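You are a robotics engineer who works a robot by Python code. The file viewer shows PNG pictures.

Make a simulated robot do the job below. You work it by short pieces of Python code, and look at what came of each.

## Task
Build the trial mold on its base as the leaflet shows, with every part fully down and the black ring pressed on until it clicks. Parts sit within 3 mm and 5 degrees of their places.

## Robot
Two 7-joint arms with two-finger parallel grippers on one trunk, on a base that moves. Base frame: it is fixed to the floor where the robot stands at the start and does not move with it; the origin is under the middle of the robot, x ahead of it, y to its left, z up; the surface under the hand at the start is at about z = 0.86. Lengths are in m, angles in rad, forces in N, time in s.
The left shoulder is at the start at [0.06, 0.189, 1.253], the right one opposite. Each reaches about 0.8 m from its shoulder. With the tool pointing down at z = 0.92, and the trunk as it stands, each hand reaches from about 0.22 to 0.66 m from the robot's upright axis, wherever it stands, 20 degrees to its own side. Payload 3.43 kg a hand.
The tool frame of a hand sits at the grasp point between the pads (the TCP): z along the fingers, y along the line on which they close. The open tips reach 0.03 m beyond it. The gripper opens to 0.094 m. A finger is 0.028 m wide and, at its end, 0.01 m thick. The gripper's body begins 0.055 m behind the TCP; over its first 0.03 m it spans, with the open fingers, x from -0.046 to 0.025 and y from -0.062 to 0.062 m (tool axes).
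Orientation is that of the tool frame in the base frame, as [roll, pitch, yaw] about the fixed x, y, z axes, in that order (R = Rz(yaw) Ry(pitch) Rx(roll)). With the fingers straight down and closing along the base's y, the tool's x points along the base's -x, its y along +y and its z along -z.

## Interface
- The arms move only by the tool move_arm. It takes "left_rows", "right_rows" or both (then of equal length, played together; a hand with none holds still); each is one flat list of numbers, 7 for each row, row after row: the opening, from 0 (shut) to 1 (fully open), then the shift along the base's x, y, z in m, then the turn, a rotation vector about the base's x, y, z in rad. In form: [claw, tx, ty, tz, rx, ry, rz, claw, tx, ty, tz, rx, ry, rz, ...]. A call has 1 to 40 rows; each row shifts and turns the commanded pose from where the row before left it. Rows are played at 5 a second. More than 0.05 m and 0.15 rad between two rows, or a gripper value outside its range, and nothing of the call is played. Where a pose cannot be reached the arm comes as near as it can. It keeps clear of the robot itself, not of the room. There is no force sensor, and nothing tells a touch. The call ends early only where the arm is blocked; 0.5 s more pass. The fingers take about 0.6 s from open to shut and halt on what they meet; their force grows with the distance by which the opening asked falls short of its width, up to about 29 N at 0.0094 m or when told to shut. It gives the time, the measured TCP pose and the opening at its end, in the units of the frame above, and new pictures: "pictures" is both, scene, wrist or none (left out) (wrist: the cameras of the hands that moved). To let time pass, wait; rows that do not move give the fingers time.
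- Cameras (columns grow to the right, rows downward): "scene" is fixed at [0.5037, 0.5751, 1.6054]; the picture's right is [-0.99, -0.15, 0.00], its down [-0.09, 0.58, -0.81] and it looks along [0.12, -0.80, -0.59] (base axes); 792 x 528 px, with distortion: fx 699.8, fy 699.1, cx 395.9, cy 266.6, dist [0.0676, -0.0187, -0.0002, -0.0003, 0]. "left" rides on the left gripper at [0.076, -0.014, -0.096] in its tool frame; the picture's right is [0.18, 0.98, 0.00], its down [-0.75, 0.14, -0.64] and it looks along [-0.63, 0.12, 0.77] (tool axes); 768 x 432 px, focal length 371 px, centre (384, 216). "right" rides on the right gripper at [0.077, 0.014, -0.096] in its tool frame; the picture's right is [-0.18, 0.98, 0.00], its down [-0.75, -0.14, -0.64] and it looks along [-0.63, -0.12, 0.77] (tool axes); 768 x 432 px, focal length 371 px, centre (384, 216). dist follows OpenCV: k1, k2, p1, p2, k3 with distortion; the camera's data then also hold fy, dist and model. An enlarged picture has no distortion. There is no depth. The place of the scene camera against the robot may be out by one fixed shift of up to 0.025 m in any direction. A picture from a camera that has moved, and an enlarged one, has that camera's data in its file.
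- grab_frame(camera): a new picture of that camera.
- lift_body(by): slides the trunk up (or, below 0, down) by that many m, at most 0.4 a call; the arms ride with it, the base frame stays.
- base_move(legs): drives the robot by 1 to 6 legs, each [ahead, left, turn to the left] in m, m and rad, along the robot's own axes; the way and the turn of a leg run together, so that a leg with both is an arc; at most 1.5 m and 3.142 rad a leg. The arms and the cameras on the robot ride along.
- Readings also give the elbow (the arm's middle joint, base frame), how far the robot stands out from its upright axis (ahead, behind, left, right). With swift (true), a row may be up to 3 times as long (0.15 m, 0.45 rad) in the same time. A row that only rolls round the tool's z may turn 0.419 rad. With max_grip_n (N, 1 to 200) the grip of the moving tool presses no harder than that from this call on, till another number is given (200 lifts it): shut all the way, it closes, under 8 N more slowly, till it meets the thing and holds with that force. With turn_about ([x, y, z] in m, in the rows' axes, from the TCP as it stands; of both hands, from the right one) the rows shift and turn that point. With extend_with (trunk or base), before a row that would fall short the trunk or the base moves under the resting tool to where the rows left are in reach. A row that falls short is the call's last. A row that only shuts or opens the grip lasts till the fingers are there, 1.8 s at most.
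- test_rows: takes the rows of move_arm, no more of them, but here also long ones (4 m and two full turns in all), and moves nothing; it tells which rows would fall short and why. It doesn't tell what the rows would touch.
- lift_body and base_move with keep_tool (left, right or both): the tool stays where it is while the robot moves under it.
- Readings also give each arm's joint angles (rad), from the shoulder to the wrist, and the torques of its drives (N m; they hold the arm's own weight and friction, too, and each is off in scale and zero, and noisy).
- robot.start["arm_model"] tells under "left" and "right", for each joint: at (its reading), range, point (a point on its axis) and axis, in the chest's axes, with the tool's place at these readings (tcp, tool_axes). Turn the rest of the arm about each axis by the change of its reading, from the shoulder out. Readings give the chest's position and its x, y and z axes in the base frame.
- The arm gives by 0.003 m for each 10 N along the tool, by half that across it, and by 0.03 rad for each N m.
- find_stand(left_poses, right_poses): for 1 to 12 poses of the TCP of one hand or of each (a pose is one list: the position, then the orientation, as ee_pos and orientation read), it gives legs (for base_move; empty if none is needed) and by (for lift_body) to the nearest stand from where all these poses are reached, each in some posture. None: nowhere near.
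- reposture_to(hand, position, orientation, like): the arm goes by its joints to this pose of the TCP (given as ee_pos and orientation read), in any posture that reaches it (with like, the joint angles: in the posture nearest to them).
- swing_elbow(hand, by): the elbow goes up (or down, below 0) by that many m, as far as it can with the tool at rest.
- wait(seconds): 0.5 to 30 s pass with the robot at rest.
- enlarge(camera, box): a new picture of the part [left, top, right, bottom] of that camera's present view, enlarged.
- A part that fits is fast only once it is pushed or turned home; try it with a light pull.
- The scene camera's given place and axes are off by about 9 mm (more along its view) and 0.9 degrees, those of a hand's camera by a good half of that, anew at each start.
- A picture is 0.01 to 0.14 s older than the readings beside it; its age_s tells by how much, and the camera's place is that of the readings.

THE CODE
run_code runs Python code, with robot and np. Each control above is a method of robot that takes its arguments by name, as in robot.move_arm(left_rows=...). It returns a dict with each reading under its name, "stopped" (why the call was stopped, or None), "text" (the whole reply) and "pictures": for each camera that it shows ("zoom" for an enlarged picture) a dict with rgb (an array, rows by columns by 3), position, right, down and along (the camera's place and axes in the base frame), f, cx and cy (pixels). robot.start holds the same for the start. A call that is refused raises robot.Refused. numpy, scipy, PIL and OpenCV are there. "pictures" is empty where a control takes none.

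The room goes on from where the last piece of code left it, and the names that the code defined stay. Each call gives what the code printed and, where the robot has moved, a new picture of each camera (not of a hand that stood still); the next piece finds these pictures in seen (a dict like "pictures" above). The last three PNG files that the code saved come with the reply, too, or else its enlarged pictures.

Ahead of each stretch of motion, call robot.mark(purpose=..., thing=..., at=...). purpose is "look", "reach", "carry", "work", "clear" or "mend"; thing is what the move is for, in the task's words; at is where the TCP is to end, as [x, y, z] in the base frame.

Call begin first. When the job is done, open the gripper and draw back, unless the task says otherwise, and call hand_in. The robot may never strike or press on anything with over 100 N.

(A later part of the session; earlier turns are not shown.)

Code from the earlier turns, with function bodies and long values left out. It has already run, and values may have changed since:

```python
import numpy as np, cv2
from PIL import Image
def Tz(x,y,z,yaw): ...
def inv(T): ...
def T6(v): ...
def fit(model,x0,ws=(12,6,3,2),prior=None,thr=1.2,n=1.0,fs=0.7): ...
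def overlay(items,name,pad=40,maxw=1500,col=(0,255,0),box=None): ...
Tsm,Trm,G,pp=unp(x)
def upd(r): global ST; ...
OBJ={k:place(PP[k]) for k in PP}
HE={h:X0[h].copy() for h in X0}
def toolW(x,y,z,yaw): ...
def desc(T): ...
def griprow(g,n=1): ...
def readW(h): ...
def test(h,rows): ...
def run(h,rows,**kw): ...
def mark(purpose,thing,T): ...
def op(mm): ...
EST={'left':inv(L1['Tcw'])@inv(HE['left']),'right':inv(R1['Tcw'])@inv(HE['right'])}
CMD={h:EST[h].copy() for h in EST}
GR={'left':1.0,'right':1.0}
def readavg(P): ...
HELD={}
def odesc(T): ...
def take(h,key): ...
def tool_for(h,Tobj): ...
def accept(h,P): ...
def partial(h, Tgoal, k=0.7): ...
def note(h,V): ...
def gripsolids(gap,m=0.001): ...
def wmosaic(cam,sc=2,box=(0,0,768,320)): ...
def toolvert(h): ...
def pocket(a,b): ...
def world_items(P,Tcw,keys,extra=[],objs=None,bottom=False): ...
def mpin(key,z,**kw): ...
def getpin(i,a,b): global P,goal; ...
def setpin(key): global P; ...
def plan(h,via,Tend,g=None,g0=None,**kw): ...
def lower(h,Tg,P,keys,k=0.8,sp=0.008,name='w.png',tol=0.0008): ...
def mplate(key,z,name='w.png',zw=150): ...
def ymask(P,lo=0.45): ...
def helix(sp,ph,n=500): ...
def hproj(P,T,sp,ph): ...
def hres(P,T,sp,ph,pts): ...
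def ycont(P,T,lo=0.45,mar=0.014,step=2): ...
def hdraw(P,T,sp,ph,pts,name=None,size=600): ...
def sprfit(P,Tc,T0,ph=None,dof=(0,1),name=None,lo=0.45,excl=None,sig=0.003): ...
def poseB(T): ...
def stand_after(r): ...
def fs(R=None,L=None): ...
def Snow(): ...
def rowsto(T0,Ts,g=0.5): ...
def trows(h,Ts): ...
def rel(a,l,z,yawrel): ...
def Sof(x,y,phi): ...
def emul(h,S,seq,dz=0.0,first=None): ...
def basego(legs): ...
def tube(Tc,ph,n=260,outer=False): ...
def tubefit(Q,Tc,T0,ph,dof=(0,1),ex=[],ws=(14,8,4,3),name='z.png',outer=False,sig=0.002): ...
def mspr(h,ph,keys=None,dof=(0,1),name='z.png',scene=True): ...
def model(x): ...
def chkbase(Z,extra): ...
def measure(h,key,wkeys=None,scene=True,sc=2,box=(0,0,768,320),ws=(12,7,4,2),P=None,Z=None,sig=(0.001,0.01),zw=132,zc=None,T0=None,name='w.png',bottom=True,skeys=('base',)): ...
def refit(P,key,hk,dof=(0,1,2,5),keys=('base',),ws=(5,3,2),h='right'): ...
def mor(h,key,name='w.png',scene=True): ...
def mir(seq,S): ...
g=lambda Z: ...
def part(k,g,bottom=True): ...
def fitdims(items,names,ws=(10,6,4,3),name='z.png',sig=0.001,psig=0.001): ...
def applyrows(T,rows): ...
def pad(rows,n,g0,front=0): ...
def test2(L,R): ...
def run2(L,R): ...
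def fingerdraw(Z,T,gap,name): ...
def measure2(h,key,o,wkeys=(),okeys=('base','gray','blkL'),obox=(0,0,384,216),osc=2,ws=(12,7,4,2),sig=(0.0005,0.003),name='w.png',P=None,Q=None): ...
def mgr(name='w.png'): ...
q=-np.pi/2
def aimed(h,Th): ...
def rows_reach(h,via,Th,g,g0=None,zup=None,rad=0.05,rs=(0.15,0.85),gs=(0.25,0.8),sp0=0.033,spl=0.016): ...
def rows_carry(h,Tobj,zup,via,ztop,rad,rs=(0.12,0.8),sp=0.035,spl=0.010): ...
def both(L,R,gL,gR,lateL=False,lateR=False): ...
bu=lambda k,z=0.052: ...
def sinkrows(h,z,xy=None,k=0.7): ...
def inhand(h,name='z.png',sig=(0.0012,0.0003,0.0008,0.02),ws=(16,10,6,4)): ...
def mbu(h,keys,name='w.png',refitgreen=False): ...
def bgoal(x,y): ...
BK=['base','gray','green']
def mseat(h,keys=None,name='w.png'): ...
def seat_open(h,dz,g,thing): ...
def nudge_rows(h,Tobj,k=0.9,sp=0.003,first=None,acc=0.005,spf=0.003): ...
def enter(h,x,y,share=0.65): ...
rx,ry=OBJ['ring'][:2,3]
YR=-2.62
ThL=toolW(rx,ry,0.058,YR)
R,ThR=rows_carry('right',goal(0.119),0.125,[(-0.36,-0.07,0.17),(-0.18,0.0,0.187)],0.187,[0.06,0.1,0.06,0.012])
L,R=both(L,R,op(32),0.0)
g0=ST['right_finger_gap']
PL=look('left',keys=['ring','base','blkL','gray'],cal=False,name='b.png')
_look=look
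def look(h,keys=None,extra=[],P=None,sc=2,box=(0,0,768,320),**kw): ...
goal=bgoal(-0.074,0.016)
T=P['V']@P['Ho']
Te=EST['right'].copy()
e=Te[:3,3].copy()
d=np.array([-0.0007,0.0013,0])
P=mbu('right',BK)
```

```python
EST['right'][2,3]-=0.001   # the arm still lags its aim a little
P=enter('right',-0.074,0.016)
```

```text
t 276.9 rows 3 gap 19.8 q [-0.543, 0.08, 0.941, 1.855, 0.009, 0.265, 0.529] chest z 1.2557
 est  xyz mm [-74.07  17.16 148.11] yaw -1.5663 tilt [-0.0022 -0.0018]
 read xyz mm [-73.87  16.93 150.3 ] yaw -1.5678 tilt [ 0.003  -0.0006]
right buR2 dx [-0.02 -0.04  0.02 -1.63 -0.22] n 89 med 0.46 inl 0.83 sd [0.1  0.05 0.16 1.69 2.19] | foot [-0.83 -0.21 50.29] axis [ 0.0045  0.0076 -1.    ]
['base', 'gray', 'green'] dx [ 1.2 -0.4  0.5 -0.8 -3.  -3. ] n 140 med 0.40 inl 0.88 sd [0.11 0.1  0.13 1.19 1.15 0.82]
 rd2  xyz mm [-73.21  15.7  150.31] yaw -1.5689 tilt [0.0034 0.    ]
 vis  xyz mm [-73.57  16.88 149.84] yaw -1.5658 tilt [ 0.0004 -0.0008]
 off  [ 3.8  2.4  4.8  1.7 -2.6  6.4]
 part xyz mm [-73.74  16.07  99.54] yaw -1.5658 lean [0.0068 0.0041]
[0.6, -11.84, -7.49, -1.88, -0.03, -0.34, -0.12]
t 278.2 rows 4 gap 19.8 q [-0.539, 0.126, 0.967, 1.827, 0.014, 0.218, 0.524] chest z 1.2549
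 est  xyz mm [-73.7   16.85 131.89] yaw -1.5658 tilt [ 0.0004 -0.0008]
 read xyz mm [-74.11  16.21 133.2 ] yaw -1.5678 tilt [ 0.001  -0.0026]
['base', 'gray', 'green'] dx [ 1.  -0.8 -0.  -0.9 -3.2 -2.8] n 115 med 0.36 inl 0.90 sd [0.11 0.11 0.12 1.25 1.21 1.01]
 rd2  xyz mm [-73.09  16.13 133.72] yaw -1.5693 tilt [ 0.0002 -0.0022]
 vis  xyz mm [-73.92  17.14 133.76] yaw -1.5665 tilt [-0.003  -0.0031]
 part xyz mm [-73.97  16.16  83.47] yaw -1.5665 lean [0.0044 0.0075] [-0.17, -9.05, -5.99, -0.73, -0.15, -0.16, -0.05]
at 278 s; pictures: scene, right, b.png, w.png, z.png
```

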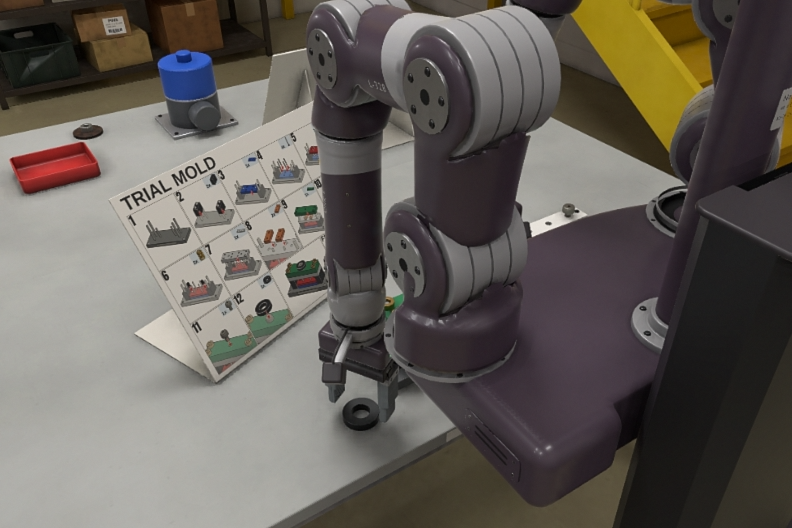

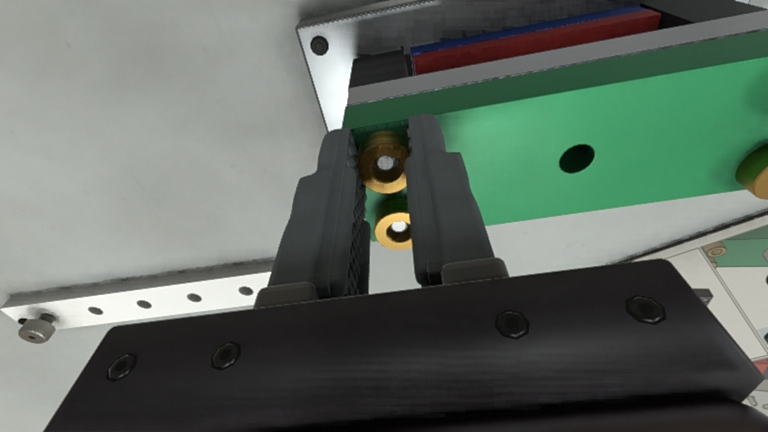

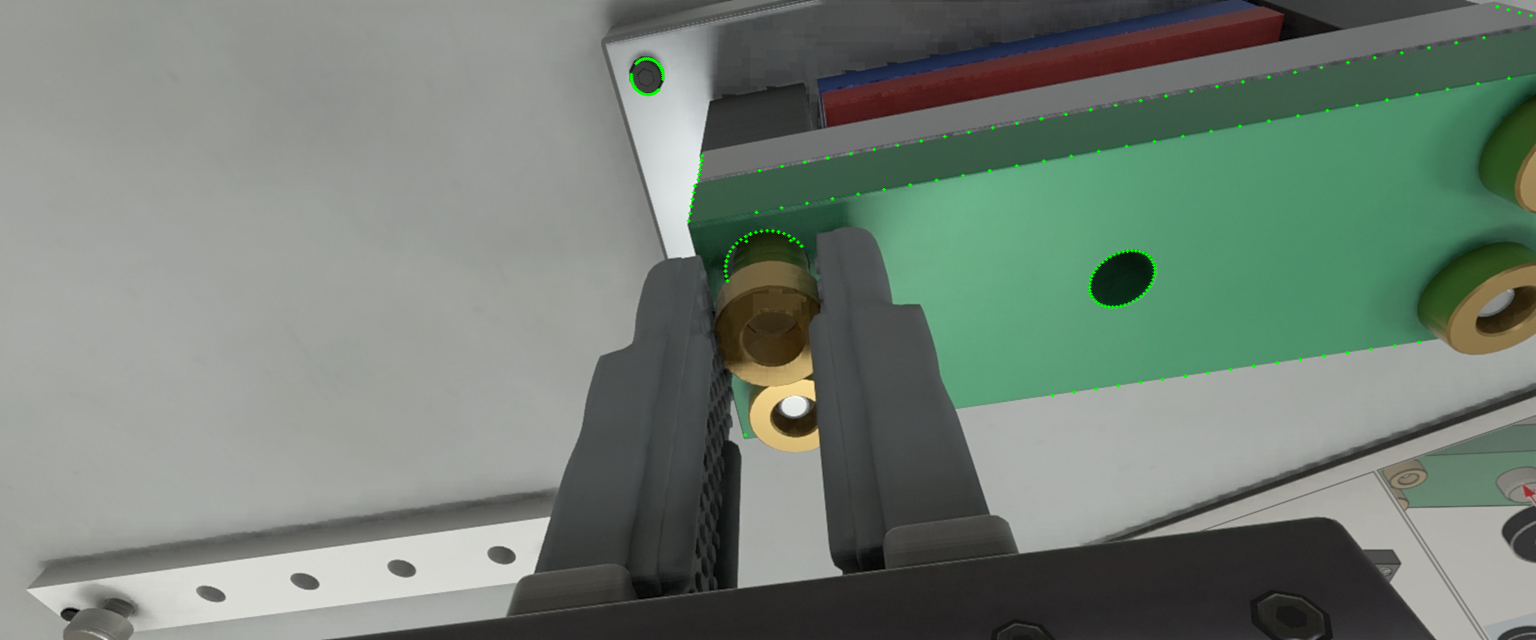

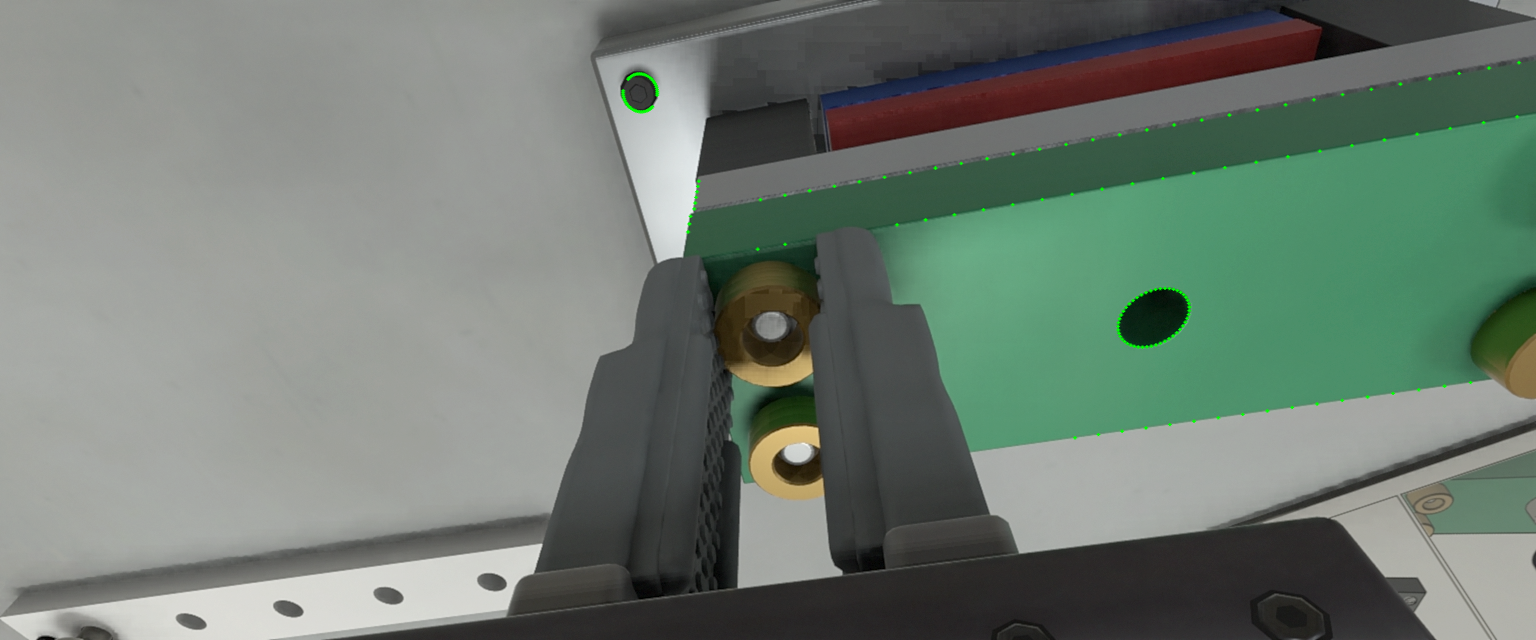

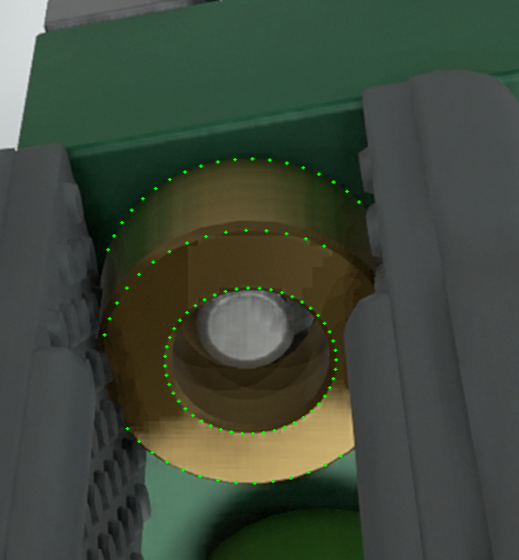

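```python
ThR=toolW(*OBJ['sprue'][:2,3],0.0555,q)
R=rows_reach('right',[(-0.25,-0.07,0.175),0.105],ThR,op(42),g0=op(32),zup=0.18,rad=[0.025,0.1,0.035])
Tg=toolW(rx,ry,0.0322,YR); Te=partial('left',Tg,0.85); f_=Te[:3,3]
L=plan('left',[(f_[0],f_[1],0.05)],Te,speeds=[0.008,0.008],rad=0.005,rs=(0,0.6),acc=0.005)
L,R=both(L,R,GR['left'],op(32),lateL=True)
seat_open('right',0.0,op(32),'brass bushing'); HELD.pop('right'); OBJ['buR2']=Tz(-0.074,0.0162,0.0828,0)
mark('reach','sprue bush',ThR); run2(L,R); EST['right']=ThR.copy()
PL=look('left',keys=['ring','base'],cal=False,name='b.png'); note('left',PL['V']); accept('left',PL)
PR=look('right',keys=['sprue','rack'],cal=False); note('right',PR['V']); accept('right',PR)
```

```text
14 every row is in reach
t 278.7 rows 1 gap 31.4 q [-0.539, 0.127, 0.969, 1.826, 0.021, 0.216, 0.517] chest z 1.2548
 est  xyz mm [-73.92  17.14 133.76] yaw -1.5665 tilt [-0.003  -0.0031]
 read xyz mm [-73.88  15.87 133.4 ] yaw -1.5698 tilt [-0.001  -0.0046]
left gap 68.2 [0.03, -0.021, 1.656, 1.513, -0.38, -0.005, -0.696]
 est  xyz mm [169.65  63.84  32.2 ] yaw -2.6195 tilt [-0.0004 -0.0007]
 read xyz mm [168.58  60.87  33.  ] yaw -2.6178 tilt [0.0053 0.0019]
right gap 41.4 [0.49, 0.853, 0.642, 1.1, 0.003, 0.548, -0.499]
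 est  xyz mm [-428.33 -149.26   59.87] yaw -1.5668 tilt [-0.004  -0.0039]
 read xyz mm [-428.03 -149.41   58.3 ] yaw -1.5688 tilt [ 0.     -0.0026]
t 282.7 stopped None
['ring', 'base'] dx [ 0.4 -1.4  0.4  0.3 -0.8 -0.2] n 101 med 0.33 inl 0.87 sd [0.07 0.07 0.14 1.88 1.66 1.98]
 rd2  xyz mm [169.14  60.88  33.39] yaw -2.6168 tilt [0.0047 0.0022]
 vis  xyz mm [168.81  62.28  33.02] yaw -2.6166 tilt [0.0046 0.003 ]
 off  [ 1.1  4.3 -1.6  5.   0.8  7. ]
['sprue', 'rack'] dx [ 0.1 -0.7  0.4 -1.5 -0.9 -0.1] n 195 med 0.37 inl 0.92 sd [0.09 0.05 0.13 1.04 1.69 0.69]
 rd2  xyz mm [-426.29 -150.11   58.12] yaw -1.5680 tilt [ 0.0016 -0.0023]
 vis  xyz mm [-426.96 -150.01   57.76] yaw -1.5679 tilt [ 0.0008 -0.0038]
 off  [ 5.   1.9  4.5  3.1 -4.9  4.7]
at 283 s; pictures: scene, right, left, b.png, w.png
```

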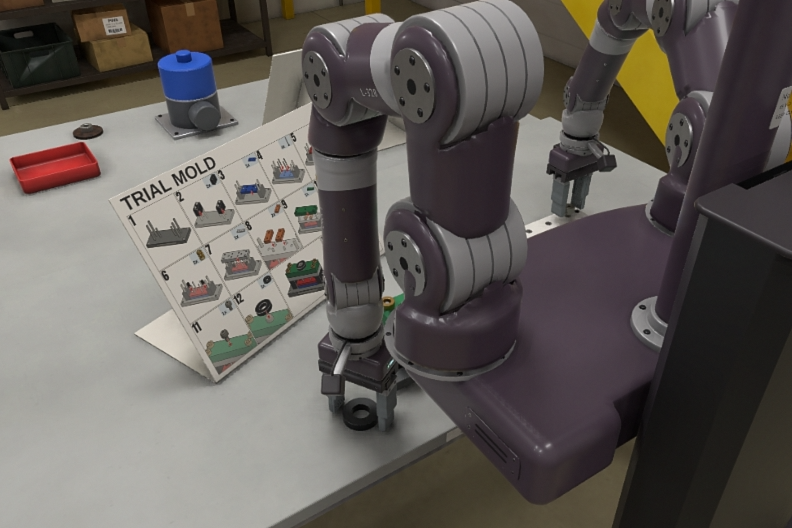

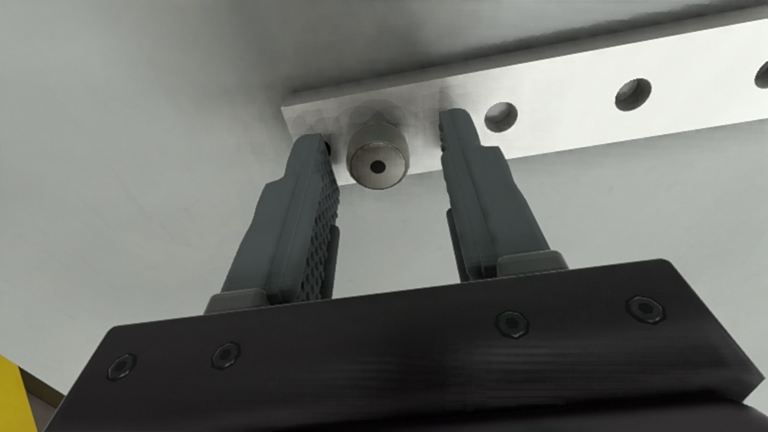

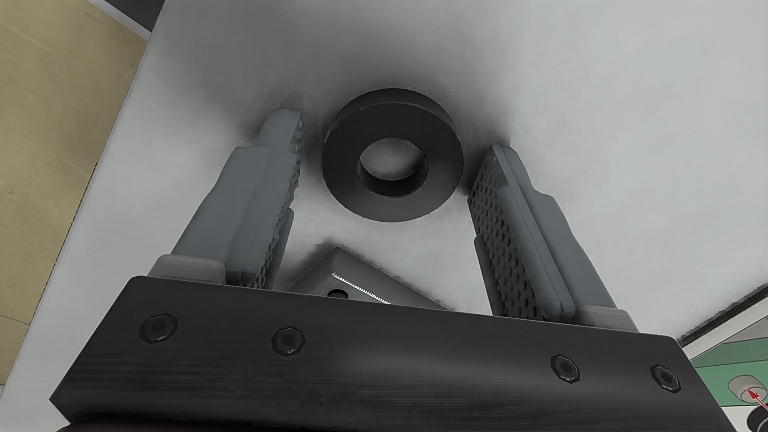

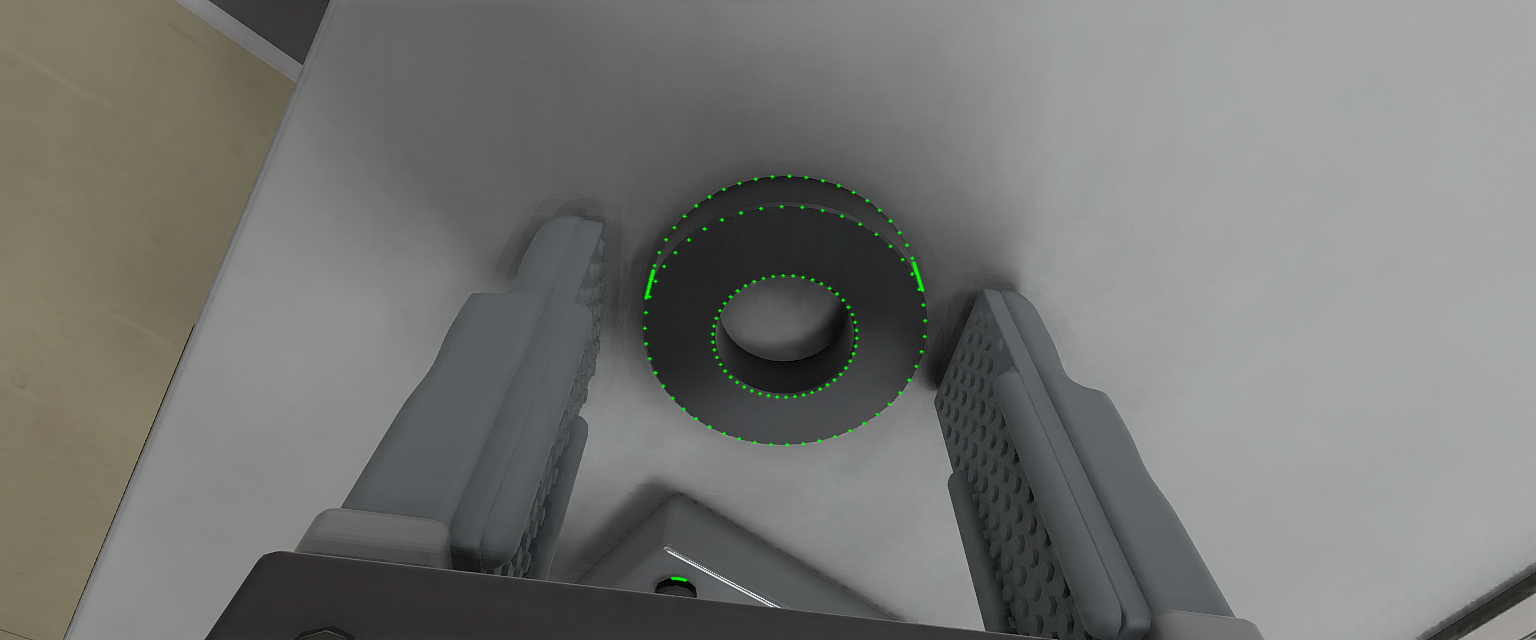

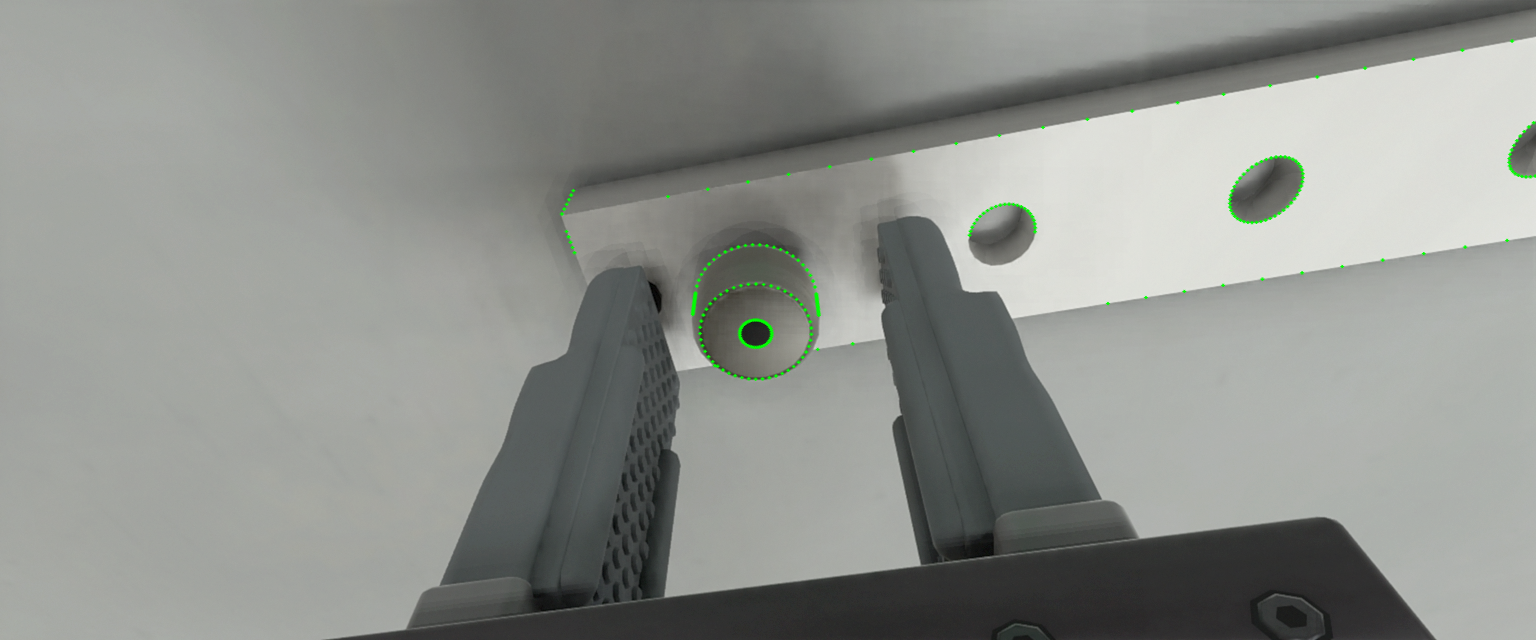

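```python
Te=EST['right'].copy(); Te[:3,3]+=[-0.0025,0.0001,-0.0029]
R=plan('right',[],Te,speeds=[0.003],acc=0.003); L=sinkrows('left',0.0312,(rx,ry),k=0.5)
L,R=both(L,R,GR['left'],GR['right']); run2(L,R); take('left','ring'); HELD['left'][1][1,3]=0
def inring(h,name='z.png',sig=(0.001,0.0008,0.01),ws=(12,8,5,3),extra=[]):
    key,H0=HELD[h]; Q=wmosaic(h,3,(264,66,520,246)); C=inv(HE[h]); pr,so=part(key,G); gs=gripsolids(Q['gap'],0.0003)
    def model(x):
        Ho=H0@T6(np.r_[x,0]); return [(Q,C@Ho,pr,[(C,s) for s in gs]+[(C@Ho,s) for s in so]+extra)]
    sg=np.r_[sig[0],sig[0],sig[1],sig[2],sig[2]]
    x,info=fit(model,np.zeros(5),ws=ws,prior=lambda x:x/sg); Ho=H0@T6(np.r_[x,0]); im=overlay(model(x),name,maxw=800)
    print(h,key,'dx',(x*1000).round(2),'n',info['n'],'med %.2f inl %.2f'%(info['med'],info['inl']),'sd',(info['sd']*1000).round(2),'| foot',(Ho[:3,3]*1000).round(2),'axis',Ho[:3,2].round(4)); return Ho,im
Ho,_=inring('left'); HELD['left']=('ring',Ho)
PR=look('right',keys=['sprue','rack'],cal=False); note('right',PR['V']); accept('right',PR)
```

```text
2 every row is in reach
left gap 50.5 [0.044, 0.0, 1.642, 1.517, -0.387, -0.016, -0.7]
 est  xyz mm [169.22  62.79  31.2 ] yaw -2.6166 tilt [0.0046 0.003 ]
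 read xyz mm [169.9   60.24  32.7 ] yaw -2.6178 tilt [0.0016 0.0044]
right gap 41.4 [0.499, 0.873, 0.635, 1.084, 0.003, 0.552, -0.508]
 est  xyz mm [-429.46 -149.91   54.86] yaw -1.5679 tilt [ 0.0008 -0.0038]
 read xyz mm [-430.89 -151.29   53.5 ] yaw -1.5688 tilt [ 0.     -0.0036]
t 283.7 stopped None
left ring dx [ 0.1   0.14 -0.24 -3.92 -7.94] n 87 med 0.23 inl 0.89 sd [0.06 0.07 0.11 3.35 3.  ] | foot [ 0.77 -0.07 31.44] axis [-0.0052 -0.0128 -0.9999]
['sprue', 'rack'] dx [ 0.4 -1.3 -0.6 -1.   0.1 -0.5] n 182 med 0.37 inl 0.94 sd [0.09 0.05 0.13 1.2  1.72 0.79]
 rd2  xyz mm [-430.1  -150.61   53.39] yaw -1.5689 tilt [ 0.0013 -0.003 ]
 vis  xyz mm [-431.37 -150.24   53.96] yaw -1.5684 tilt [ 0.0014 -0.004 ]
 off  [ 3.1  1.6  3.6  3.7 -5.   4.2]
at 284 s; pictures: scene, right, left, z.png, w.png
```

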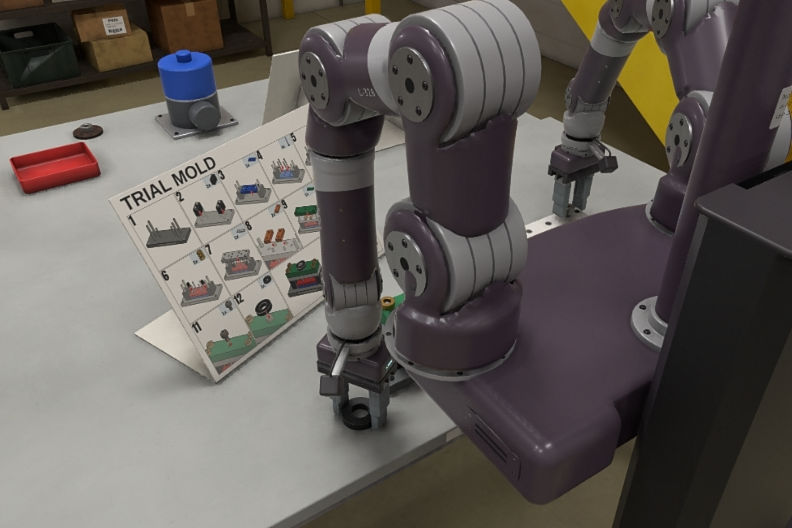

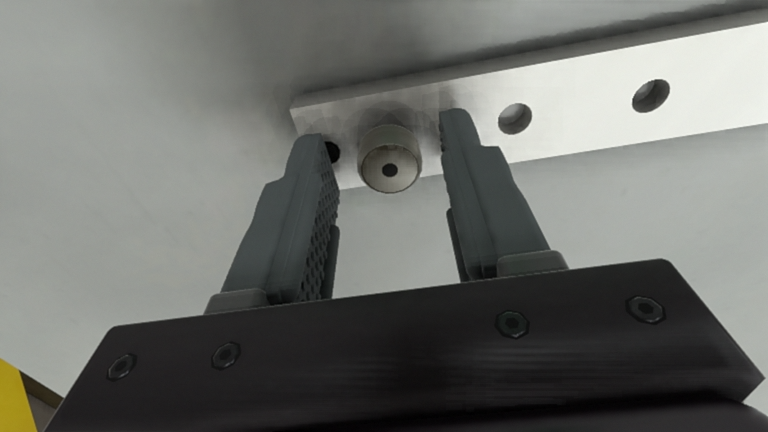

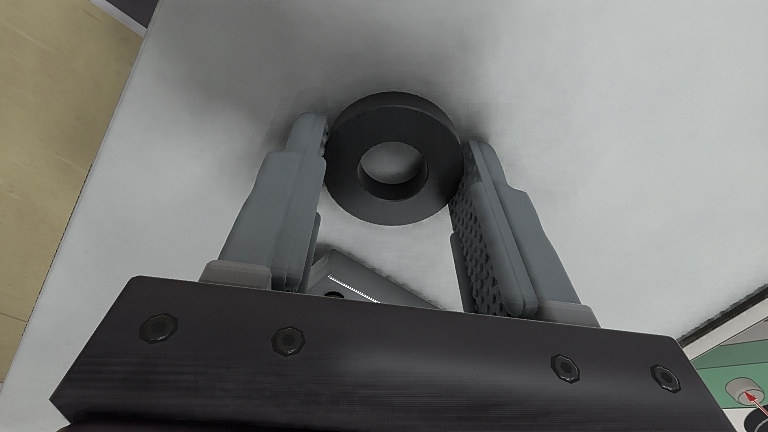

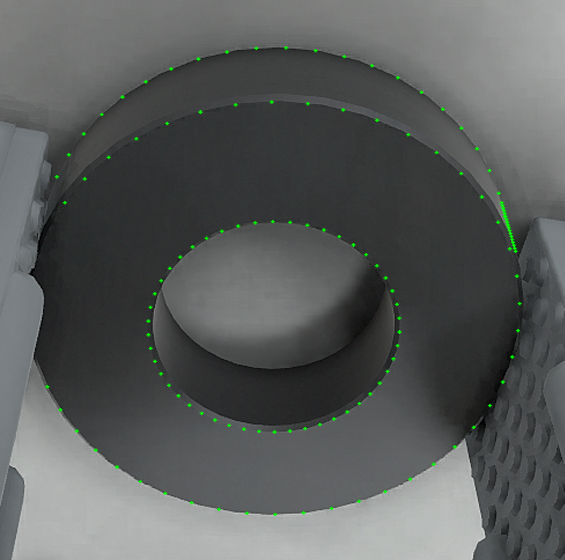

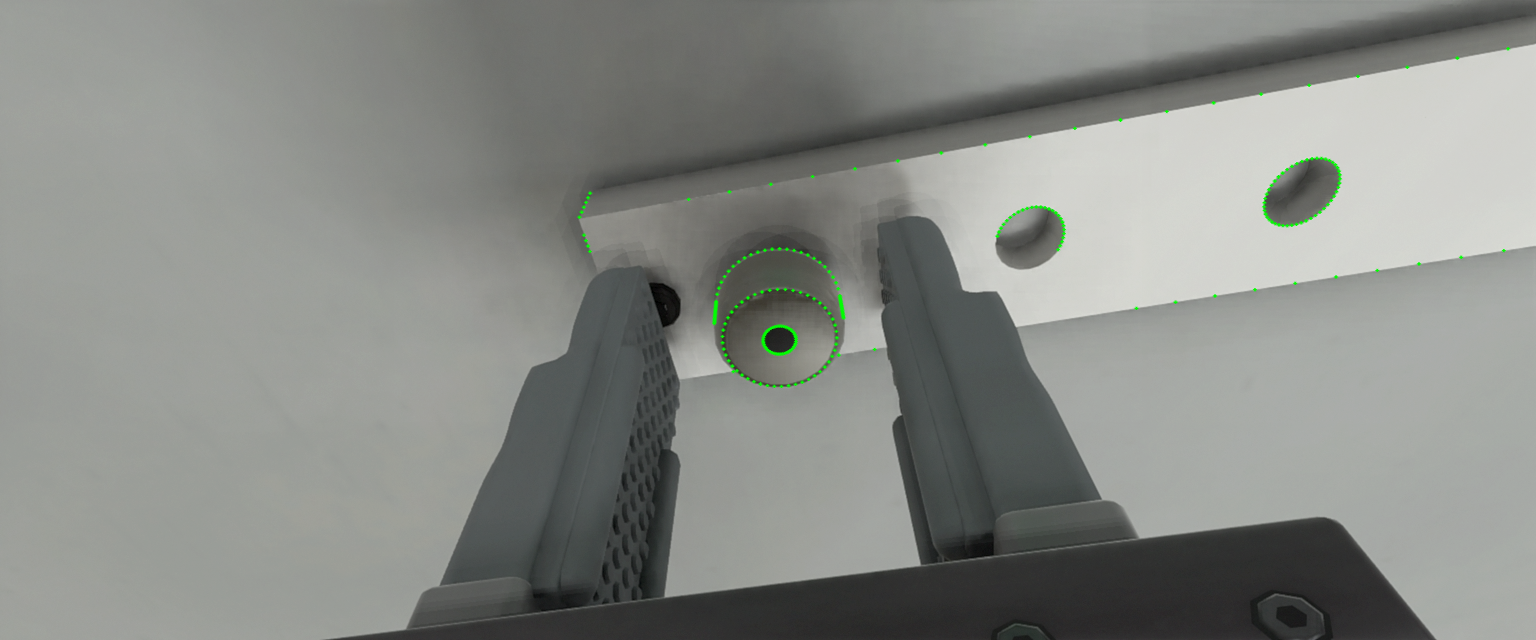

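View /workdir/runs/start0/leaf.png

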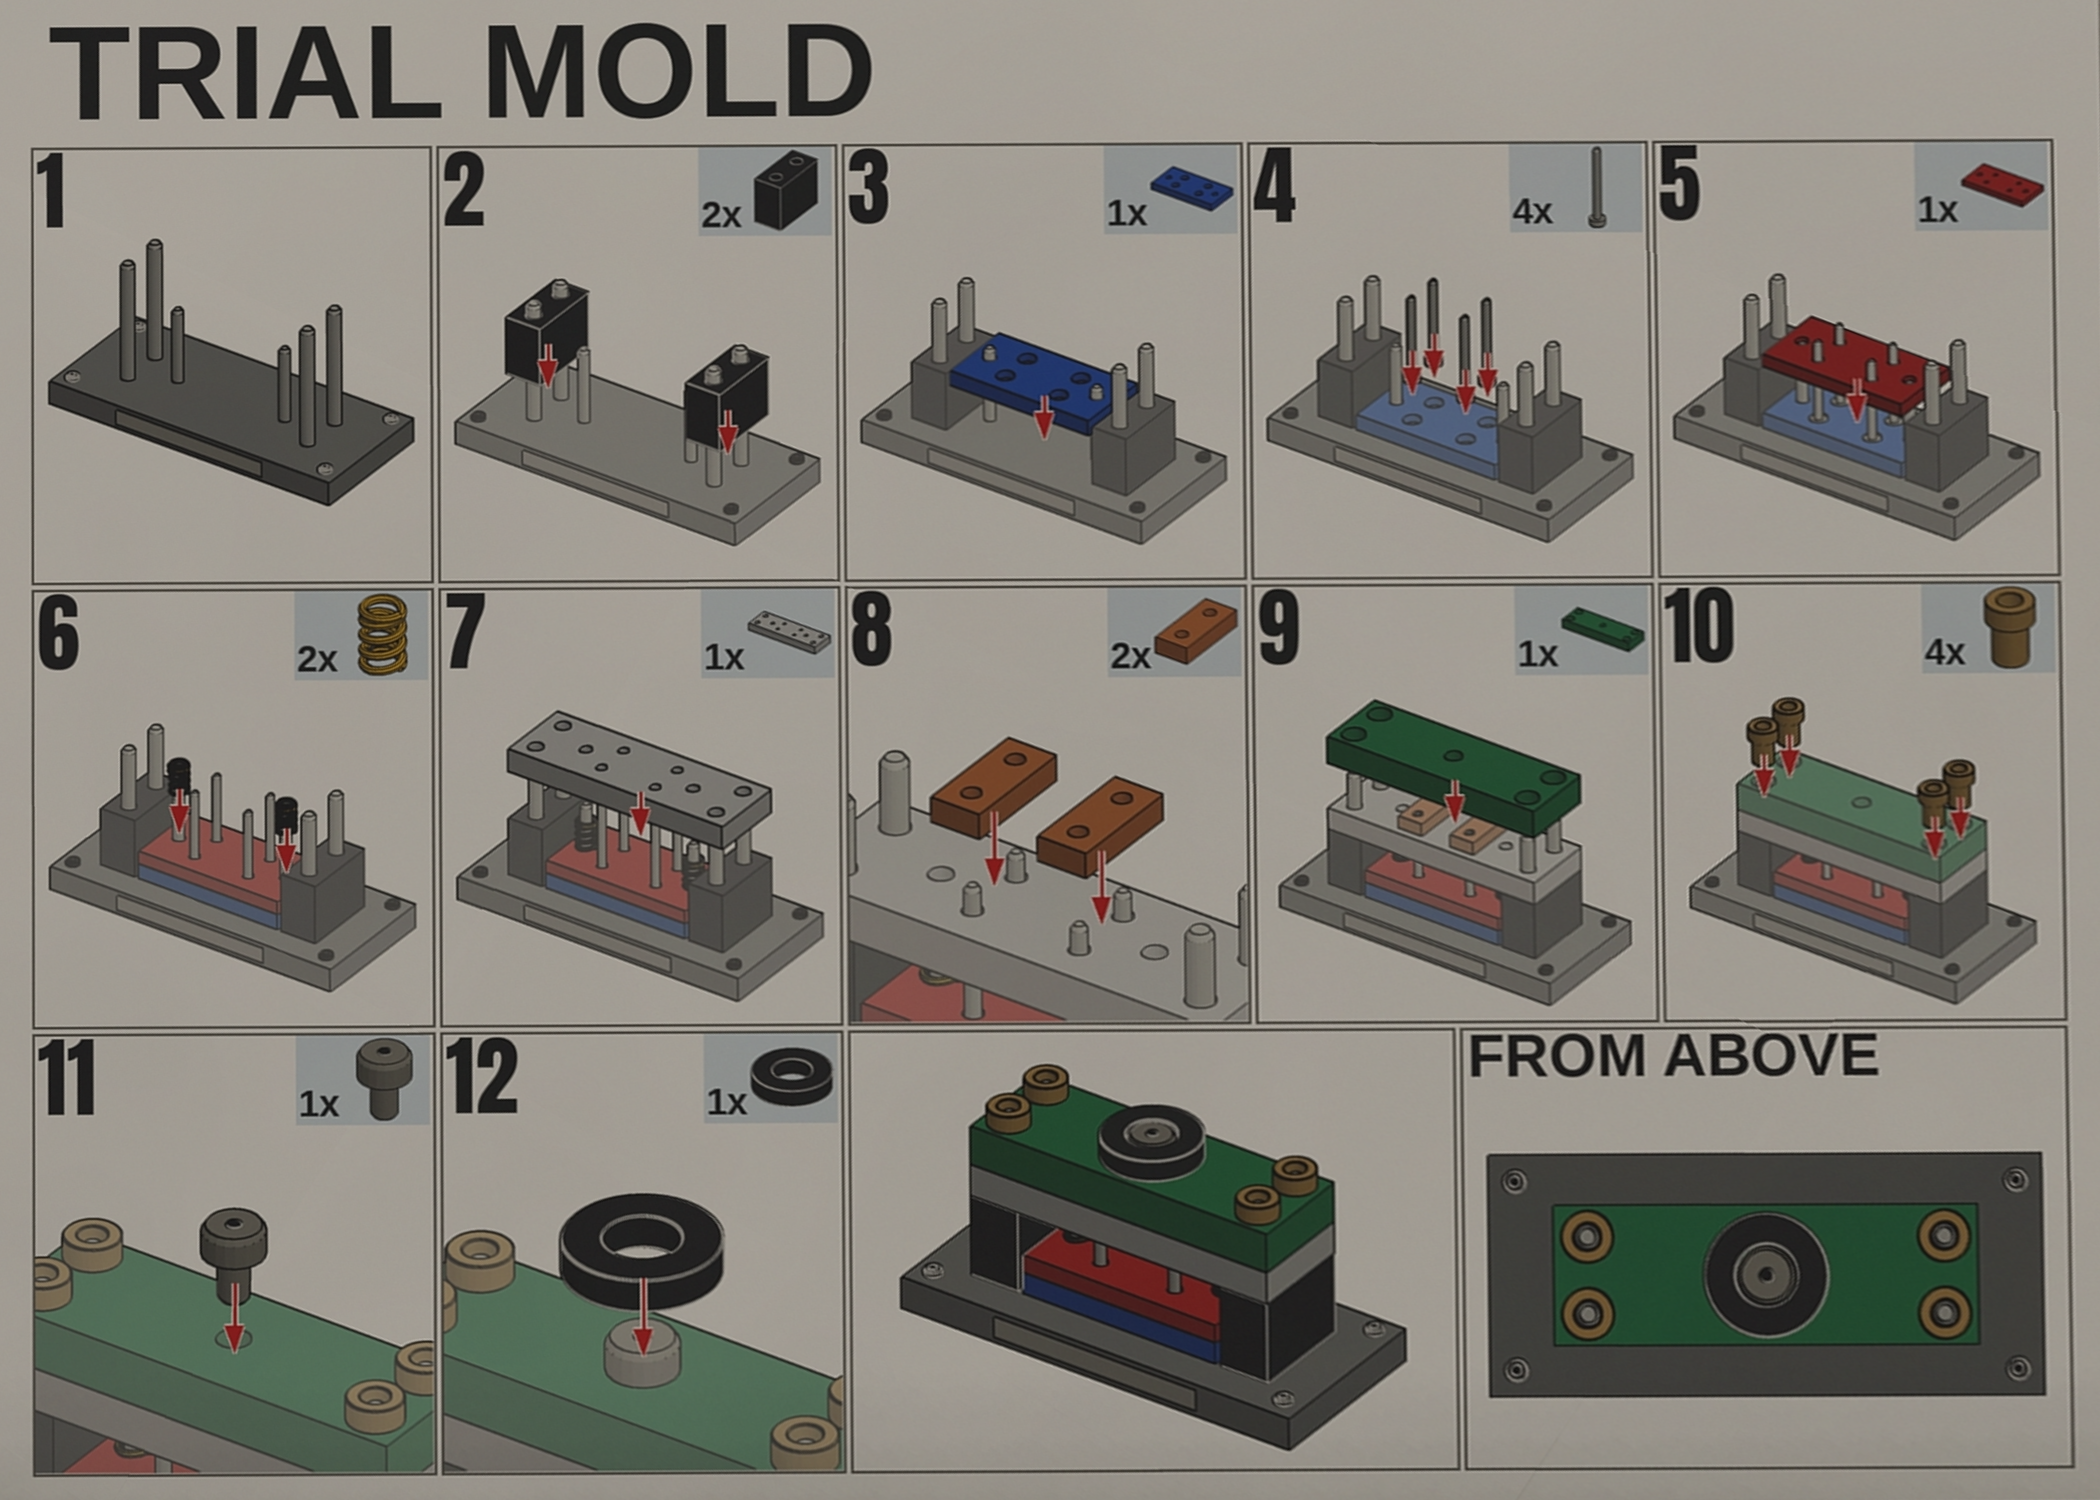

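```python
import inspect
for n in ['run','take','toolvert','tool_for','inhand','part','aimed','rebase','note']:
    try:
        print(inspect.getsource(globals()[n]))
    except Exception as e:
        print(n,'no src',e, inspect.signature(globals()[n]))
print(G)
for h in ('left','right'): print(h,desc(EST[h]),desc(readW(h)),ST[h+'_finger_gap'],GR[h])
P=wmosaic('right',2,(100,0,668,320)); Image.fromarray(P['rgb']).save('w.png')
```

```text
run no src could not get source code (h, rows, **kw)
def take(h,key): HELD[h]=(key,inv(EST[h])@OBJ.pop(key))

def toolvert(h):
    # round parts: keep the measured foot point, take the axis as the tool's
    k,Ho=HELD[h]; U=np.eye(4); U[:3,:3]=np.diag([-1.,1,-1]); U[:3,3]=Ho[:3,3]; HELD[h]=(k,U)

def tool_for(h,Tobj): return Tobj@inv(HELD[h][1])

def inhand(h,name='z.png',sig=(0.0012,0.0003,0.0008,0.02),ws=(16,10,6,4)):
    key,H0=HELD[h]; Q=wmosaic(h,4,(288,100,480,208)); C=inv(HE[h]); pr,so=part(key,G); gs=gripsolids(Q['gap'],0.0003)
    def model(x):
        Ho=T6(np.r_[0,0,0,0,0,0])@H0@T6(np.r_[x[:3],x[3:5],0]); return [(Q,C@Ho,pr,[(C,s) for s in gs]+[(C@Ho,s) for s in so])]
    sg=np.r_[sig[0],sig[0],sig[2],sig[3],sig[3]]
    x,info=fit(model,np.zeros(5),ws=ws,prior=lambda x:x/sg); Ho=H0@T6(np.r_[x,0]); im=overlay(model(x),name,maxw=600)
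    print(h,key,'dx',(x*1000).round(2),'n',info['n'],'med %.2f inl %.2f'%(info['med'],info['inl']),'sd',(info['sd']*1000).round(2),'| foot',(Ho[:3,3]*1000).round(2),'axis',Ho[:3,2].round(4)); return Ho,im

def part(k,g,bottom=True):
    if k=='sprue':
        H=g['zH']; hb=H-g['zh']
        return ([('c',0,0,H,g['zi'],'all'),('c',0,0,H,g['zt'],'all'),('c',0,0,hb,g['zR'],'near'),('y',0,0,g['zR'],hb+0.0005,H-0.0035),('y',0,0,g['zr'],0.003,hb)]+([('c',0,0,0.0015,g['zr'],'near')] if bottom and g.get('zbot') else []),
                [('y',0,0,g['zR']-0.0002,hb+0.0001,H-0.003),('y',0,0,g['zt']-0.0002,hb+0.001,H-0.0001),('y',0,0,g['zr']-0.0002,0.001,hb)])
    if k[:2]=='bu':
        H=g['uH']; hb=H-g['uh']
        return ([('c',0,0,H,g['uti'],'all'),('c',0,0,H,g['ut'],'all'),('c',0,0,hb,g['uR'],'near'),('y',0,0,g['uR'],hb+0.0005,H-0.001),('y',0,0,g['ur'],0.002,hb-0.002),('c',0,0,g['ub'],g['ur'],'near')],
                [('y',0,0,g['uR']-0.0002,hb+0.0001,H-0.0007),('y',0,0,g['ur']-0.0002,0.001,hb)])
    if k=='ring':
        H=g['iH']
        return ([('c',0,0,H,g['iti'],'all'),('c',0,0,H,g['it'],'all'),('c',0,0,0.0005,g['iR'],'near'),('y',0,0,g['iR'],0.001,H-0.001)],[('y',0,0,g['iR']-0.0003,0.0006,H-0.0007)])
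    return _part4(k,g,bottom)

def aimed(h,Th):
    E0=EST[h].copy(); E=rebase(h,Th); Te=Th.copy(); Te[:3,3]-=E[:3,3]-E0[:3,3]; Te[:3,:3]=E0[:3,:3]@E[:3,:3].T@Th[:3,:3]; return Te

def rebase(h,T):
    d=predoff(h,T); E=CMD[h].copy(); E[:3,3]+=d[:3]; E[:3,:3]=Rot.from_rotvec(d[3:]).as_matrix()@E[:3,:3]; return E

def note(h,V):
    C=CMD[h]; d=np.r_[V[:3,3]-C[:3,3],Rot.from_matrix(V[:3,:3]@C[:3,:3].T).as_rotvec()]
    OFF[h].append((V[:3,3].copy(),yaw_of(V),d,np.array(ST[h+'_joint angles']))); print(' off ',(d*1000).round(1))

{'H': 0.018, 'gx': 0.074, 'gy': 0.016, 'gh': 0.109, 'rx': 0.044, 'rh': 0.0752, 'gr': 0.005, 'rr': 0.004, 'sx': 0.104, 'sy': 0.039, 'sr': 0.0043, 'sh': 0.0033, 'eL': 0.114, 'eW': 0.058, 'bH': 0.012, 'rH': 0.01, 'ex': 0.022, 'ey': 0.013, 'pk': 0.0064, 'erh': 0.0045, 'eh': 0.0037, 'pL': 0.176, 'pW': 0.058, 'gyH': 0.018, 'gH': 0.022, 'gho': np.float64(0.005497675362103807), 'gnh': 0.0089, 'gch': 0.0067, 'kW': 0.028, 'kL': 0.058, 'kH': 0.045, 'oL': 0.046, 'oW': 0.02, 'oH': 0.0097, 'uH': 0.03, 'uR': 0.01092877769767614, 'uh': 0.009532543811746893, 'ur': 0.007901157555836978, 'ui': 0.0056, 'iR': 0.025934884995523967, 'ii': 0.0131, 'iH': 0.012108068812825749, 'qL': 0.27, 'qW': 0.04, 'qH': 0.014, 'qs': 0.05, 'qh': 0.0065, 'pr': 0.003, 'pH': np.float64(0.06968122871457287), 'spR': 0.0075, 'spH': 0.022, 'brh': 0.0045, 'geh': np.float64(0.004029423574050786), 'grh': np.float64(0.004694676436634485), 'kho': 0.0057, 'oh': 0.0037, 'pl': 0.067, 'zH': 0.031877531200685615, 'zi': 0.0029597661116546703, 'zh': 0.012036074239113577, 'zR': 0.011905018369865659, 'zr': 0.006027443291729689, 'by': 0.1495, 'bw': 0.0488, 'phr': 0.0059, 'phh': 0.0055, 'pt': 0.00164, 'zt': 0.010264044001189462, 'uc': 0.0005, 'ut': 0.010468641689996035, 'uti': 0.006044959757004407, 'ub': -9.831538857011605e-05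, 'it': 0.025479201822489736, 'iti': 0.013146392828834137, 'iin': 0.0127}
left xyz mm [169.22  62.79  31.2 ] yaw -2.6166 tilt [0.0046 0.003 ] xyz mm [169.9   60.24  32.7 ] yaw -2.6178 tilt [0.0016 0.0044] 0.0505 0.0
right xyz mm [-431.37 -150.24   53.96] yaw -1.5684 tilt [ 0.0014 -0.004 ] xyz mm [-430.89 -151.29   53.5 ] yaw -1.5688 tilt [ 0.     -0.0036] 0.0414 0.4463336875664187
at 284 s; pictures: w.png
```

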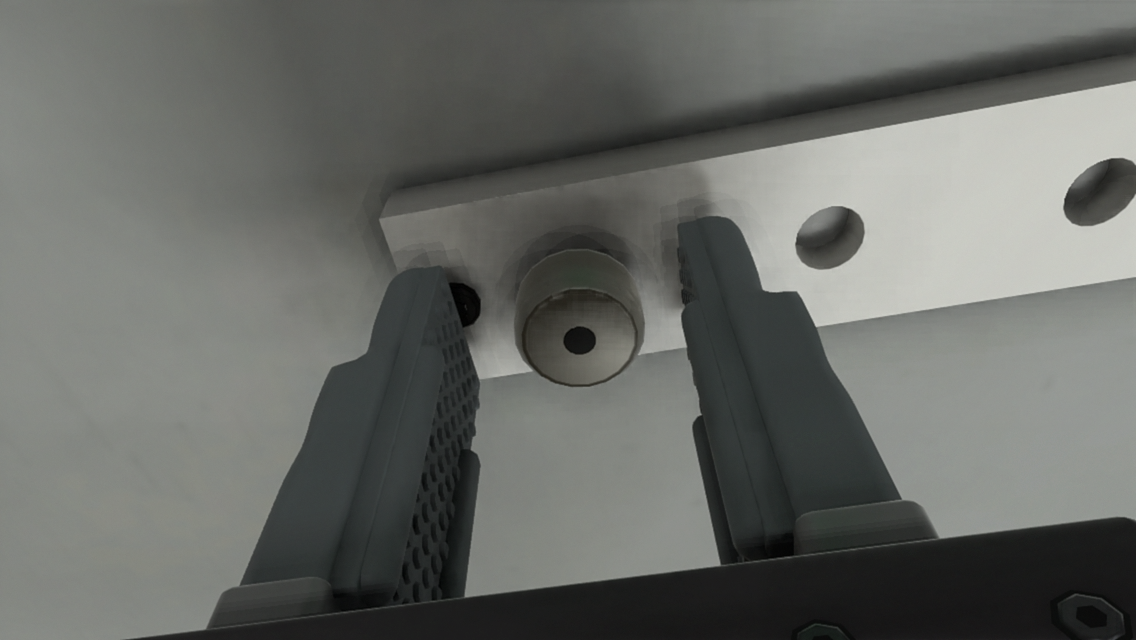

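```python
h='right'
Te=EST[h].copy(); Te[0,3]+=0.0011; Te[1,3]+=0.0002
rows=np.vstack([plan(h,[],Te,speeds=[0.003],acc=0.003),griprow(0)])
print(rows.round(4))
mark('reach','sprue bush',Te); run(h,rows)
take('right','sprue'); HELD['right'][1][1,3]=0
Ho,im=inhand('right')
```

```text
[[0.4463 0.0007 0.0009 0.     0.     0.     0.    ]
 [0.     0.     0.     0.     0.     0.     0.    ]]
t 284.9 rows 2 gap 22.8 q [0.496, 0.871, 0.637, 1.087, 0.003, 0.55, -0.504] chest z 1.255
 est  xyz mm [-430.27 -150.04   53.96] yaw -1.5684 tilt [ 0.0014 -0.004 ]
 read xyz mm [-429.14 -150.97   53.9 ] yaw -1.5688 tilt [ 0.     -0.0036]
right sprue dx [ -0.25   0.6    0.98 -10.31   5.78] n 85 med 0.38 inl 0.99 sd [0.12 0.14 0.16 3.76 3.89] | foot [ 0.75 -0.24 48.98] axis [ 0.0117  0.0098 -0.9999]
at 285 s; pictures: scene, right, z.png
```

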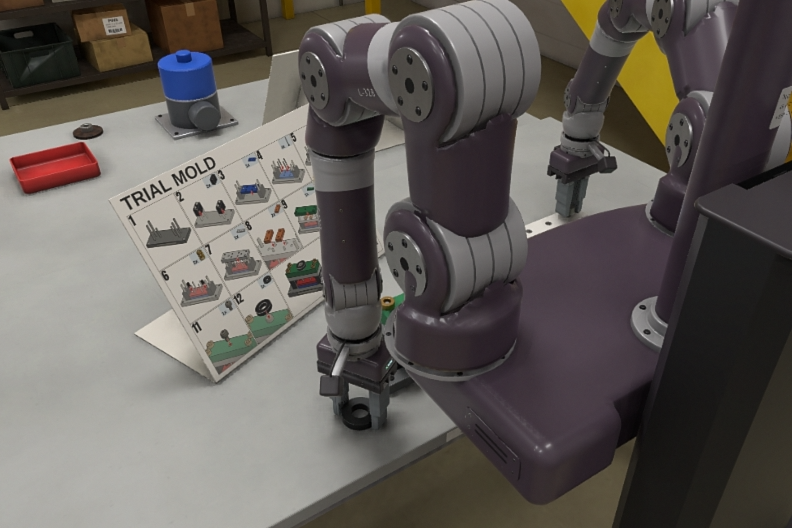

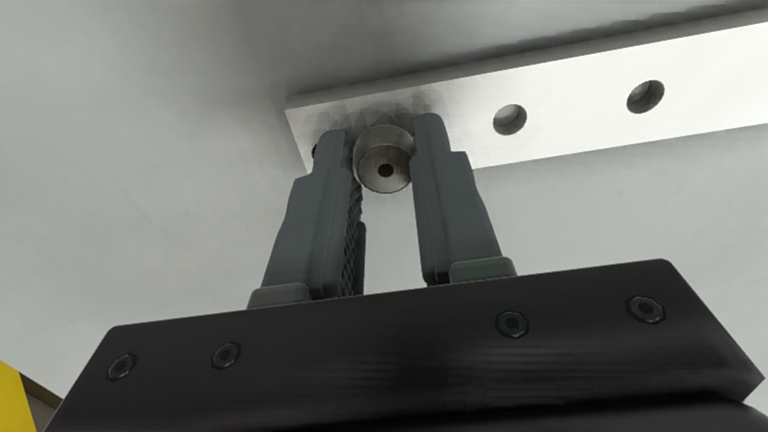

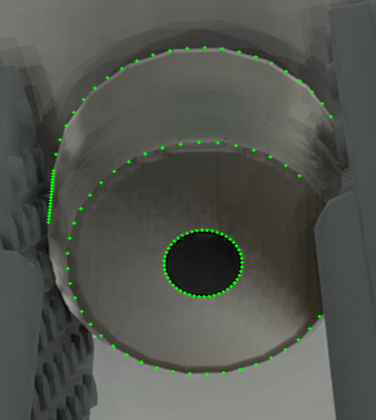

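```python
HELD['right']=('sprue',Ho); toolvert('right'); HELD['right'][1][:3,3]=[0.0006,-0.0003,0.0490]
print(odesc(OBJ['green']))
gx,gy=OBJ['green'][:2,3]
Thov=Tz(gx,gy,0.1028+0.012,q); Tfin=Tz(gx,gy,0.083,q)
print(desc(tool_for('right',Thov)))
rows,Th=rows_carry('right',Thov,0.125,[(-0.25,-0.07,0.190)],0.190,[0.045,0.1,0.02])
T=EST['right'].copy()
for i in range(len(rows)):
    T=applyrows(T,rows[i:i+1]); print(i,(T[:3,3]*1000).round(1))
print(test('right',rows))
```

```text
xyz mm [-0.19  0.47 80.6 ] yaw 0.0021 lean [0. 0.]
xyz mm [  0.11  -0.13 163.8 ] yaw -1.5708 tilt [0. 0.]
0 [-430.3 -150.    60.9]
1 [-430.3 -150.    77.8]
2 [-427.2 -148.7  102.8]
3 [-412.3 -142.1  126.8]
4 [-384.9 -129.9  141.4]
5 [-354.6 -116.4  152.3]
6 [-324.2 -103.   163.1]
7 [-293.1  -90.1  172.3]
8 [-261.3  -77.9  179.7]
9 [-228.8  -66.4  185. ]
10 [-195.7  -55.7  188.5]
11 [-162.3  -45.8  189.9]
12 [-128.7  -36.4  190. ]
13 [-95.  -27.1 190. ]
14 [-61.4 -17.8 190. ]
15 [-28.7  -8.8 190. ]
16 [ -5.2  -2.2 185.6]
17 [  0.3  -0.7 171.6]
18 [  0.3  -0.7 164.8]
every row is in reach
at 285 s; pictures: scene
```

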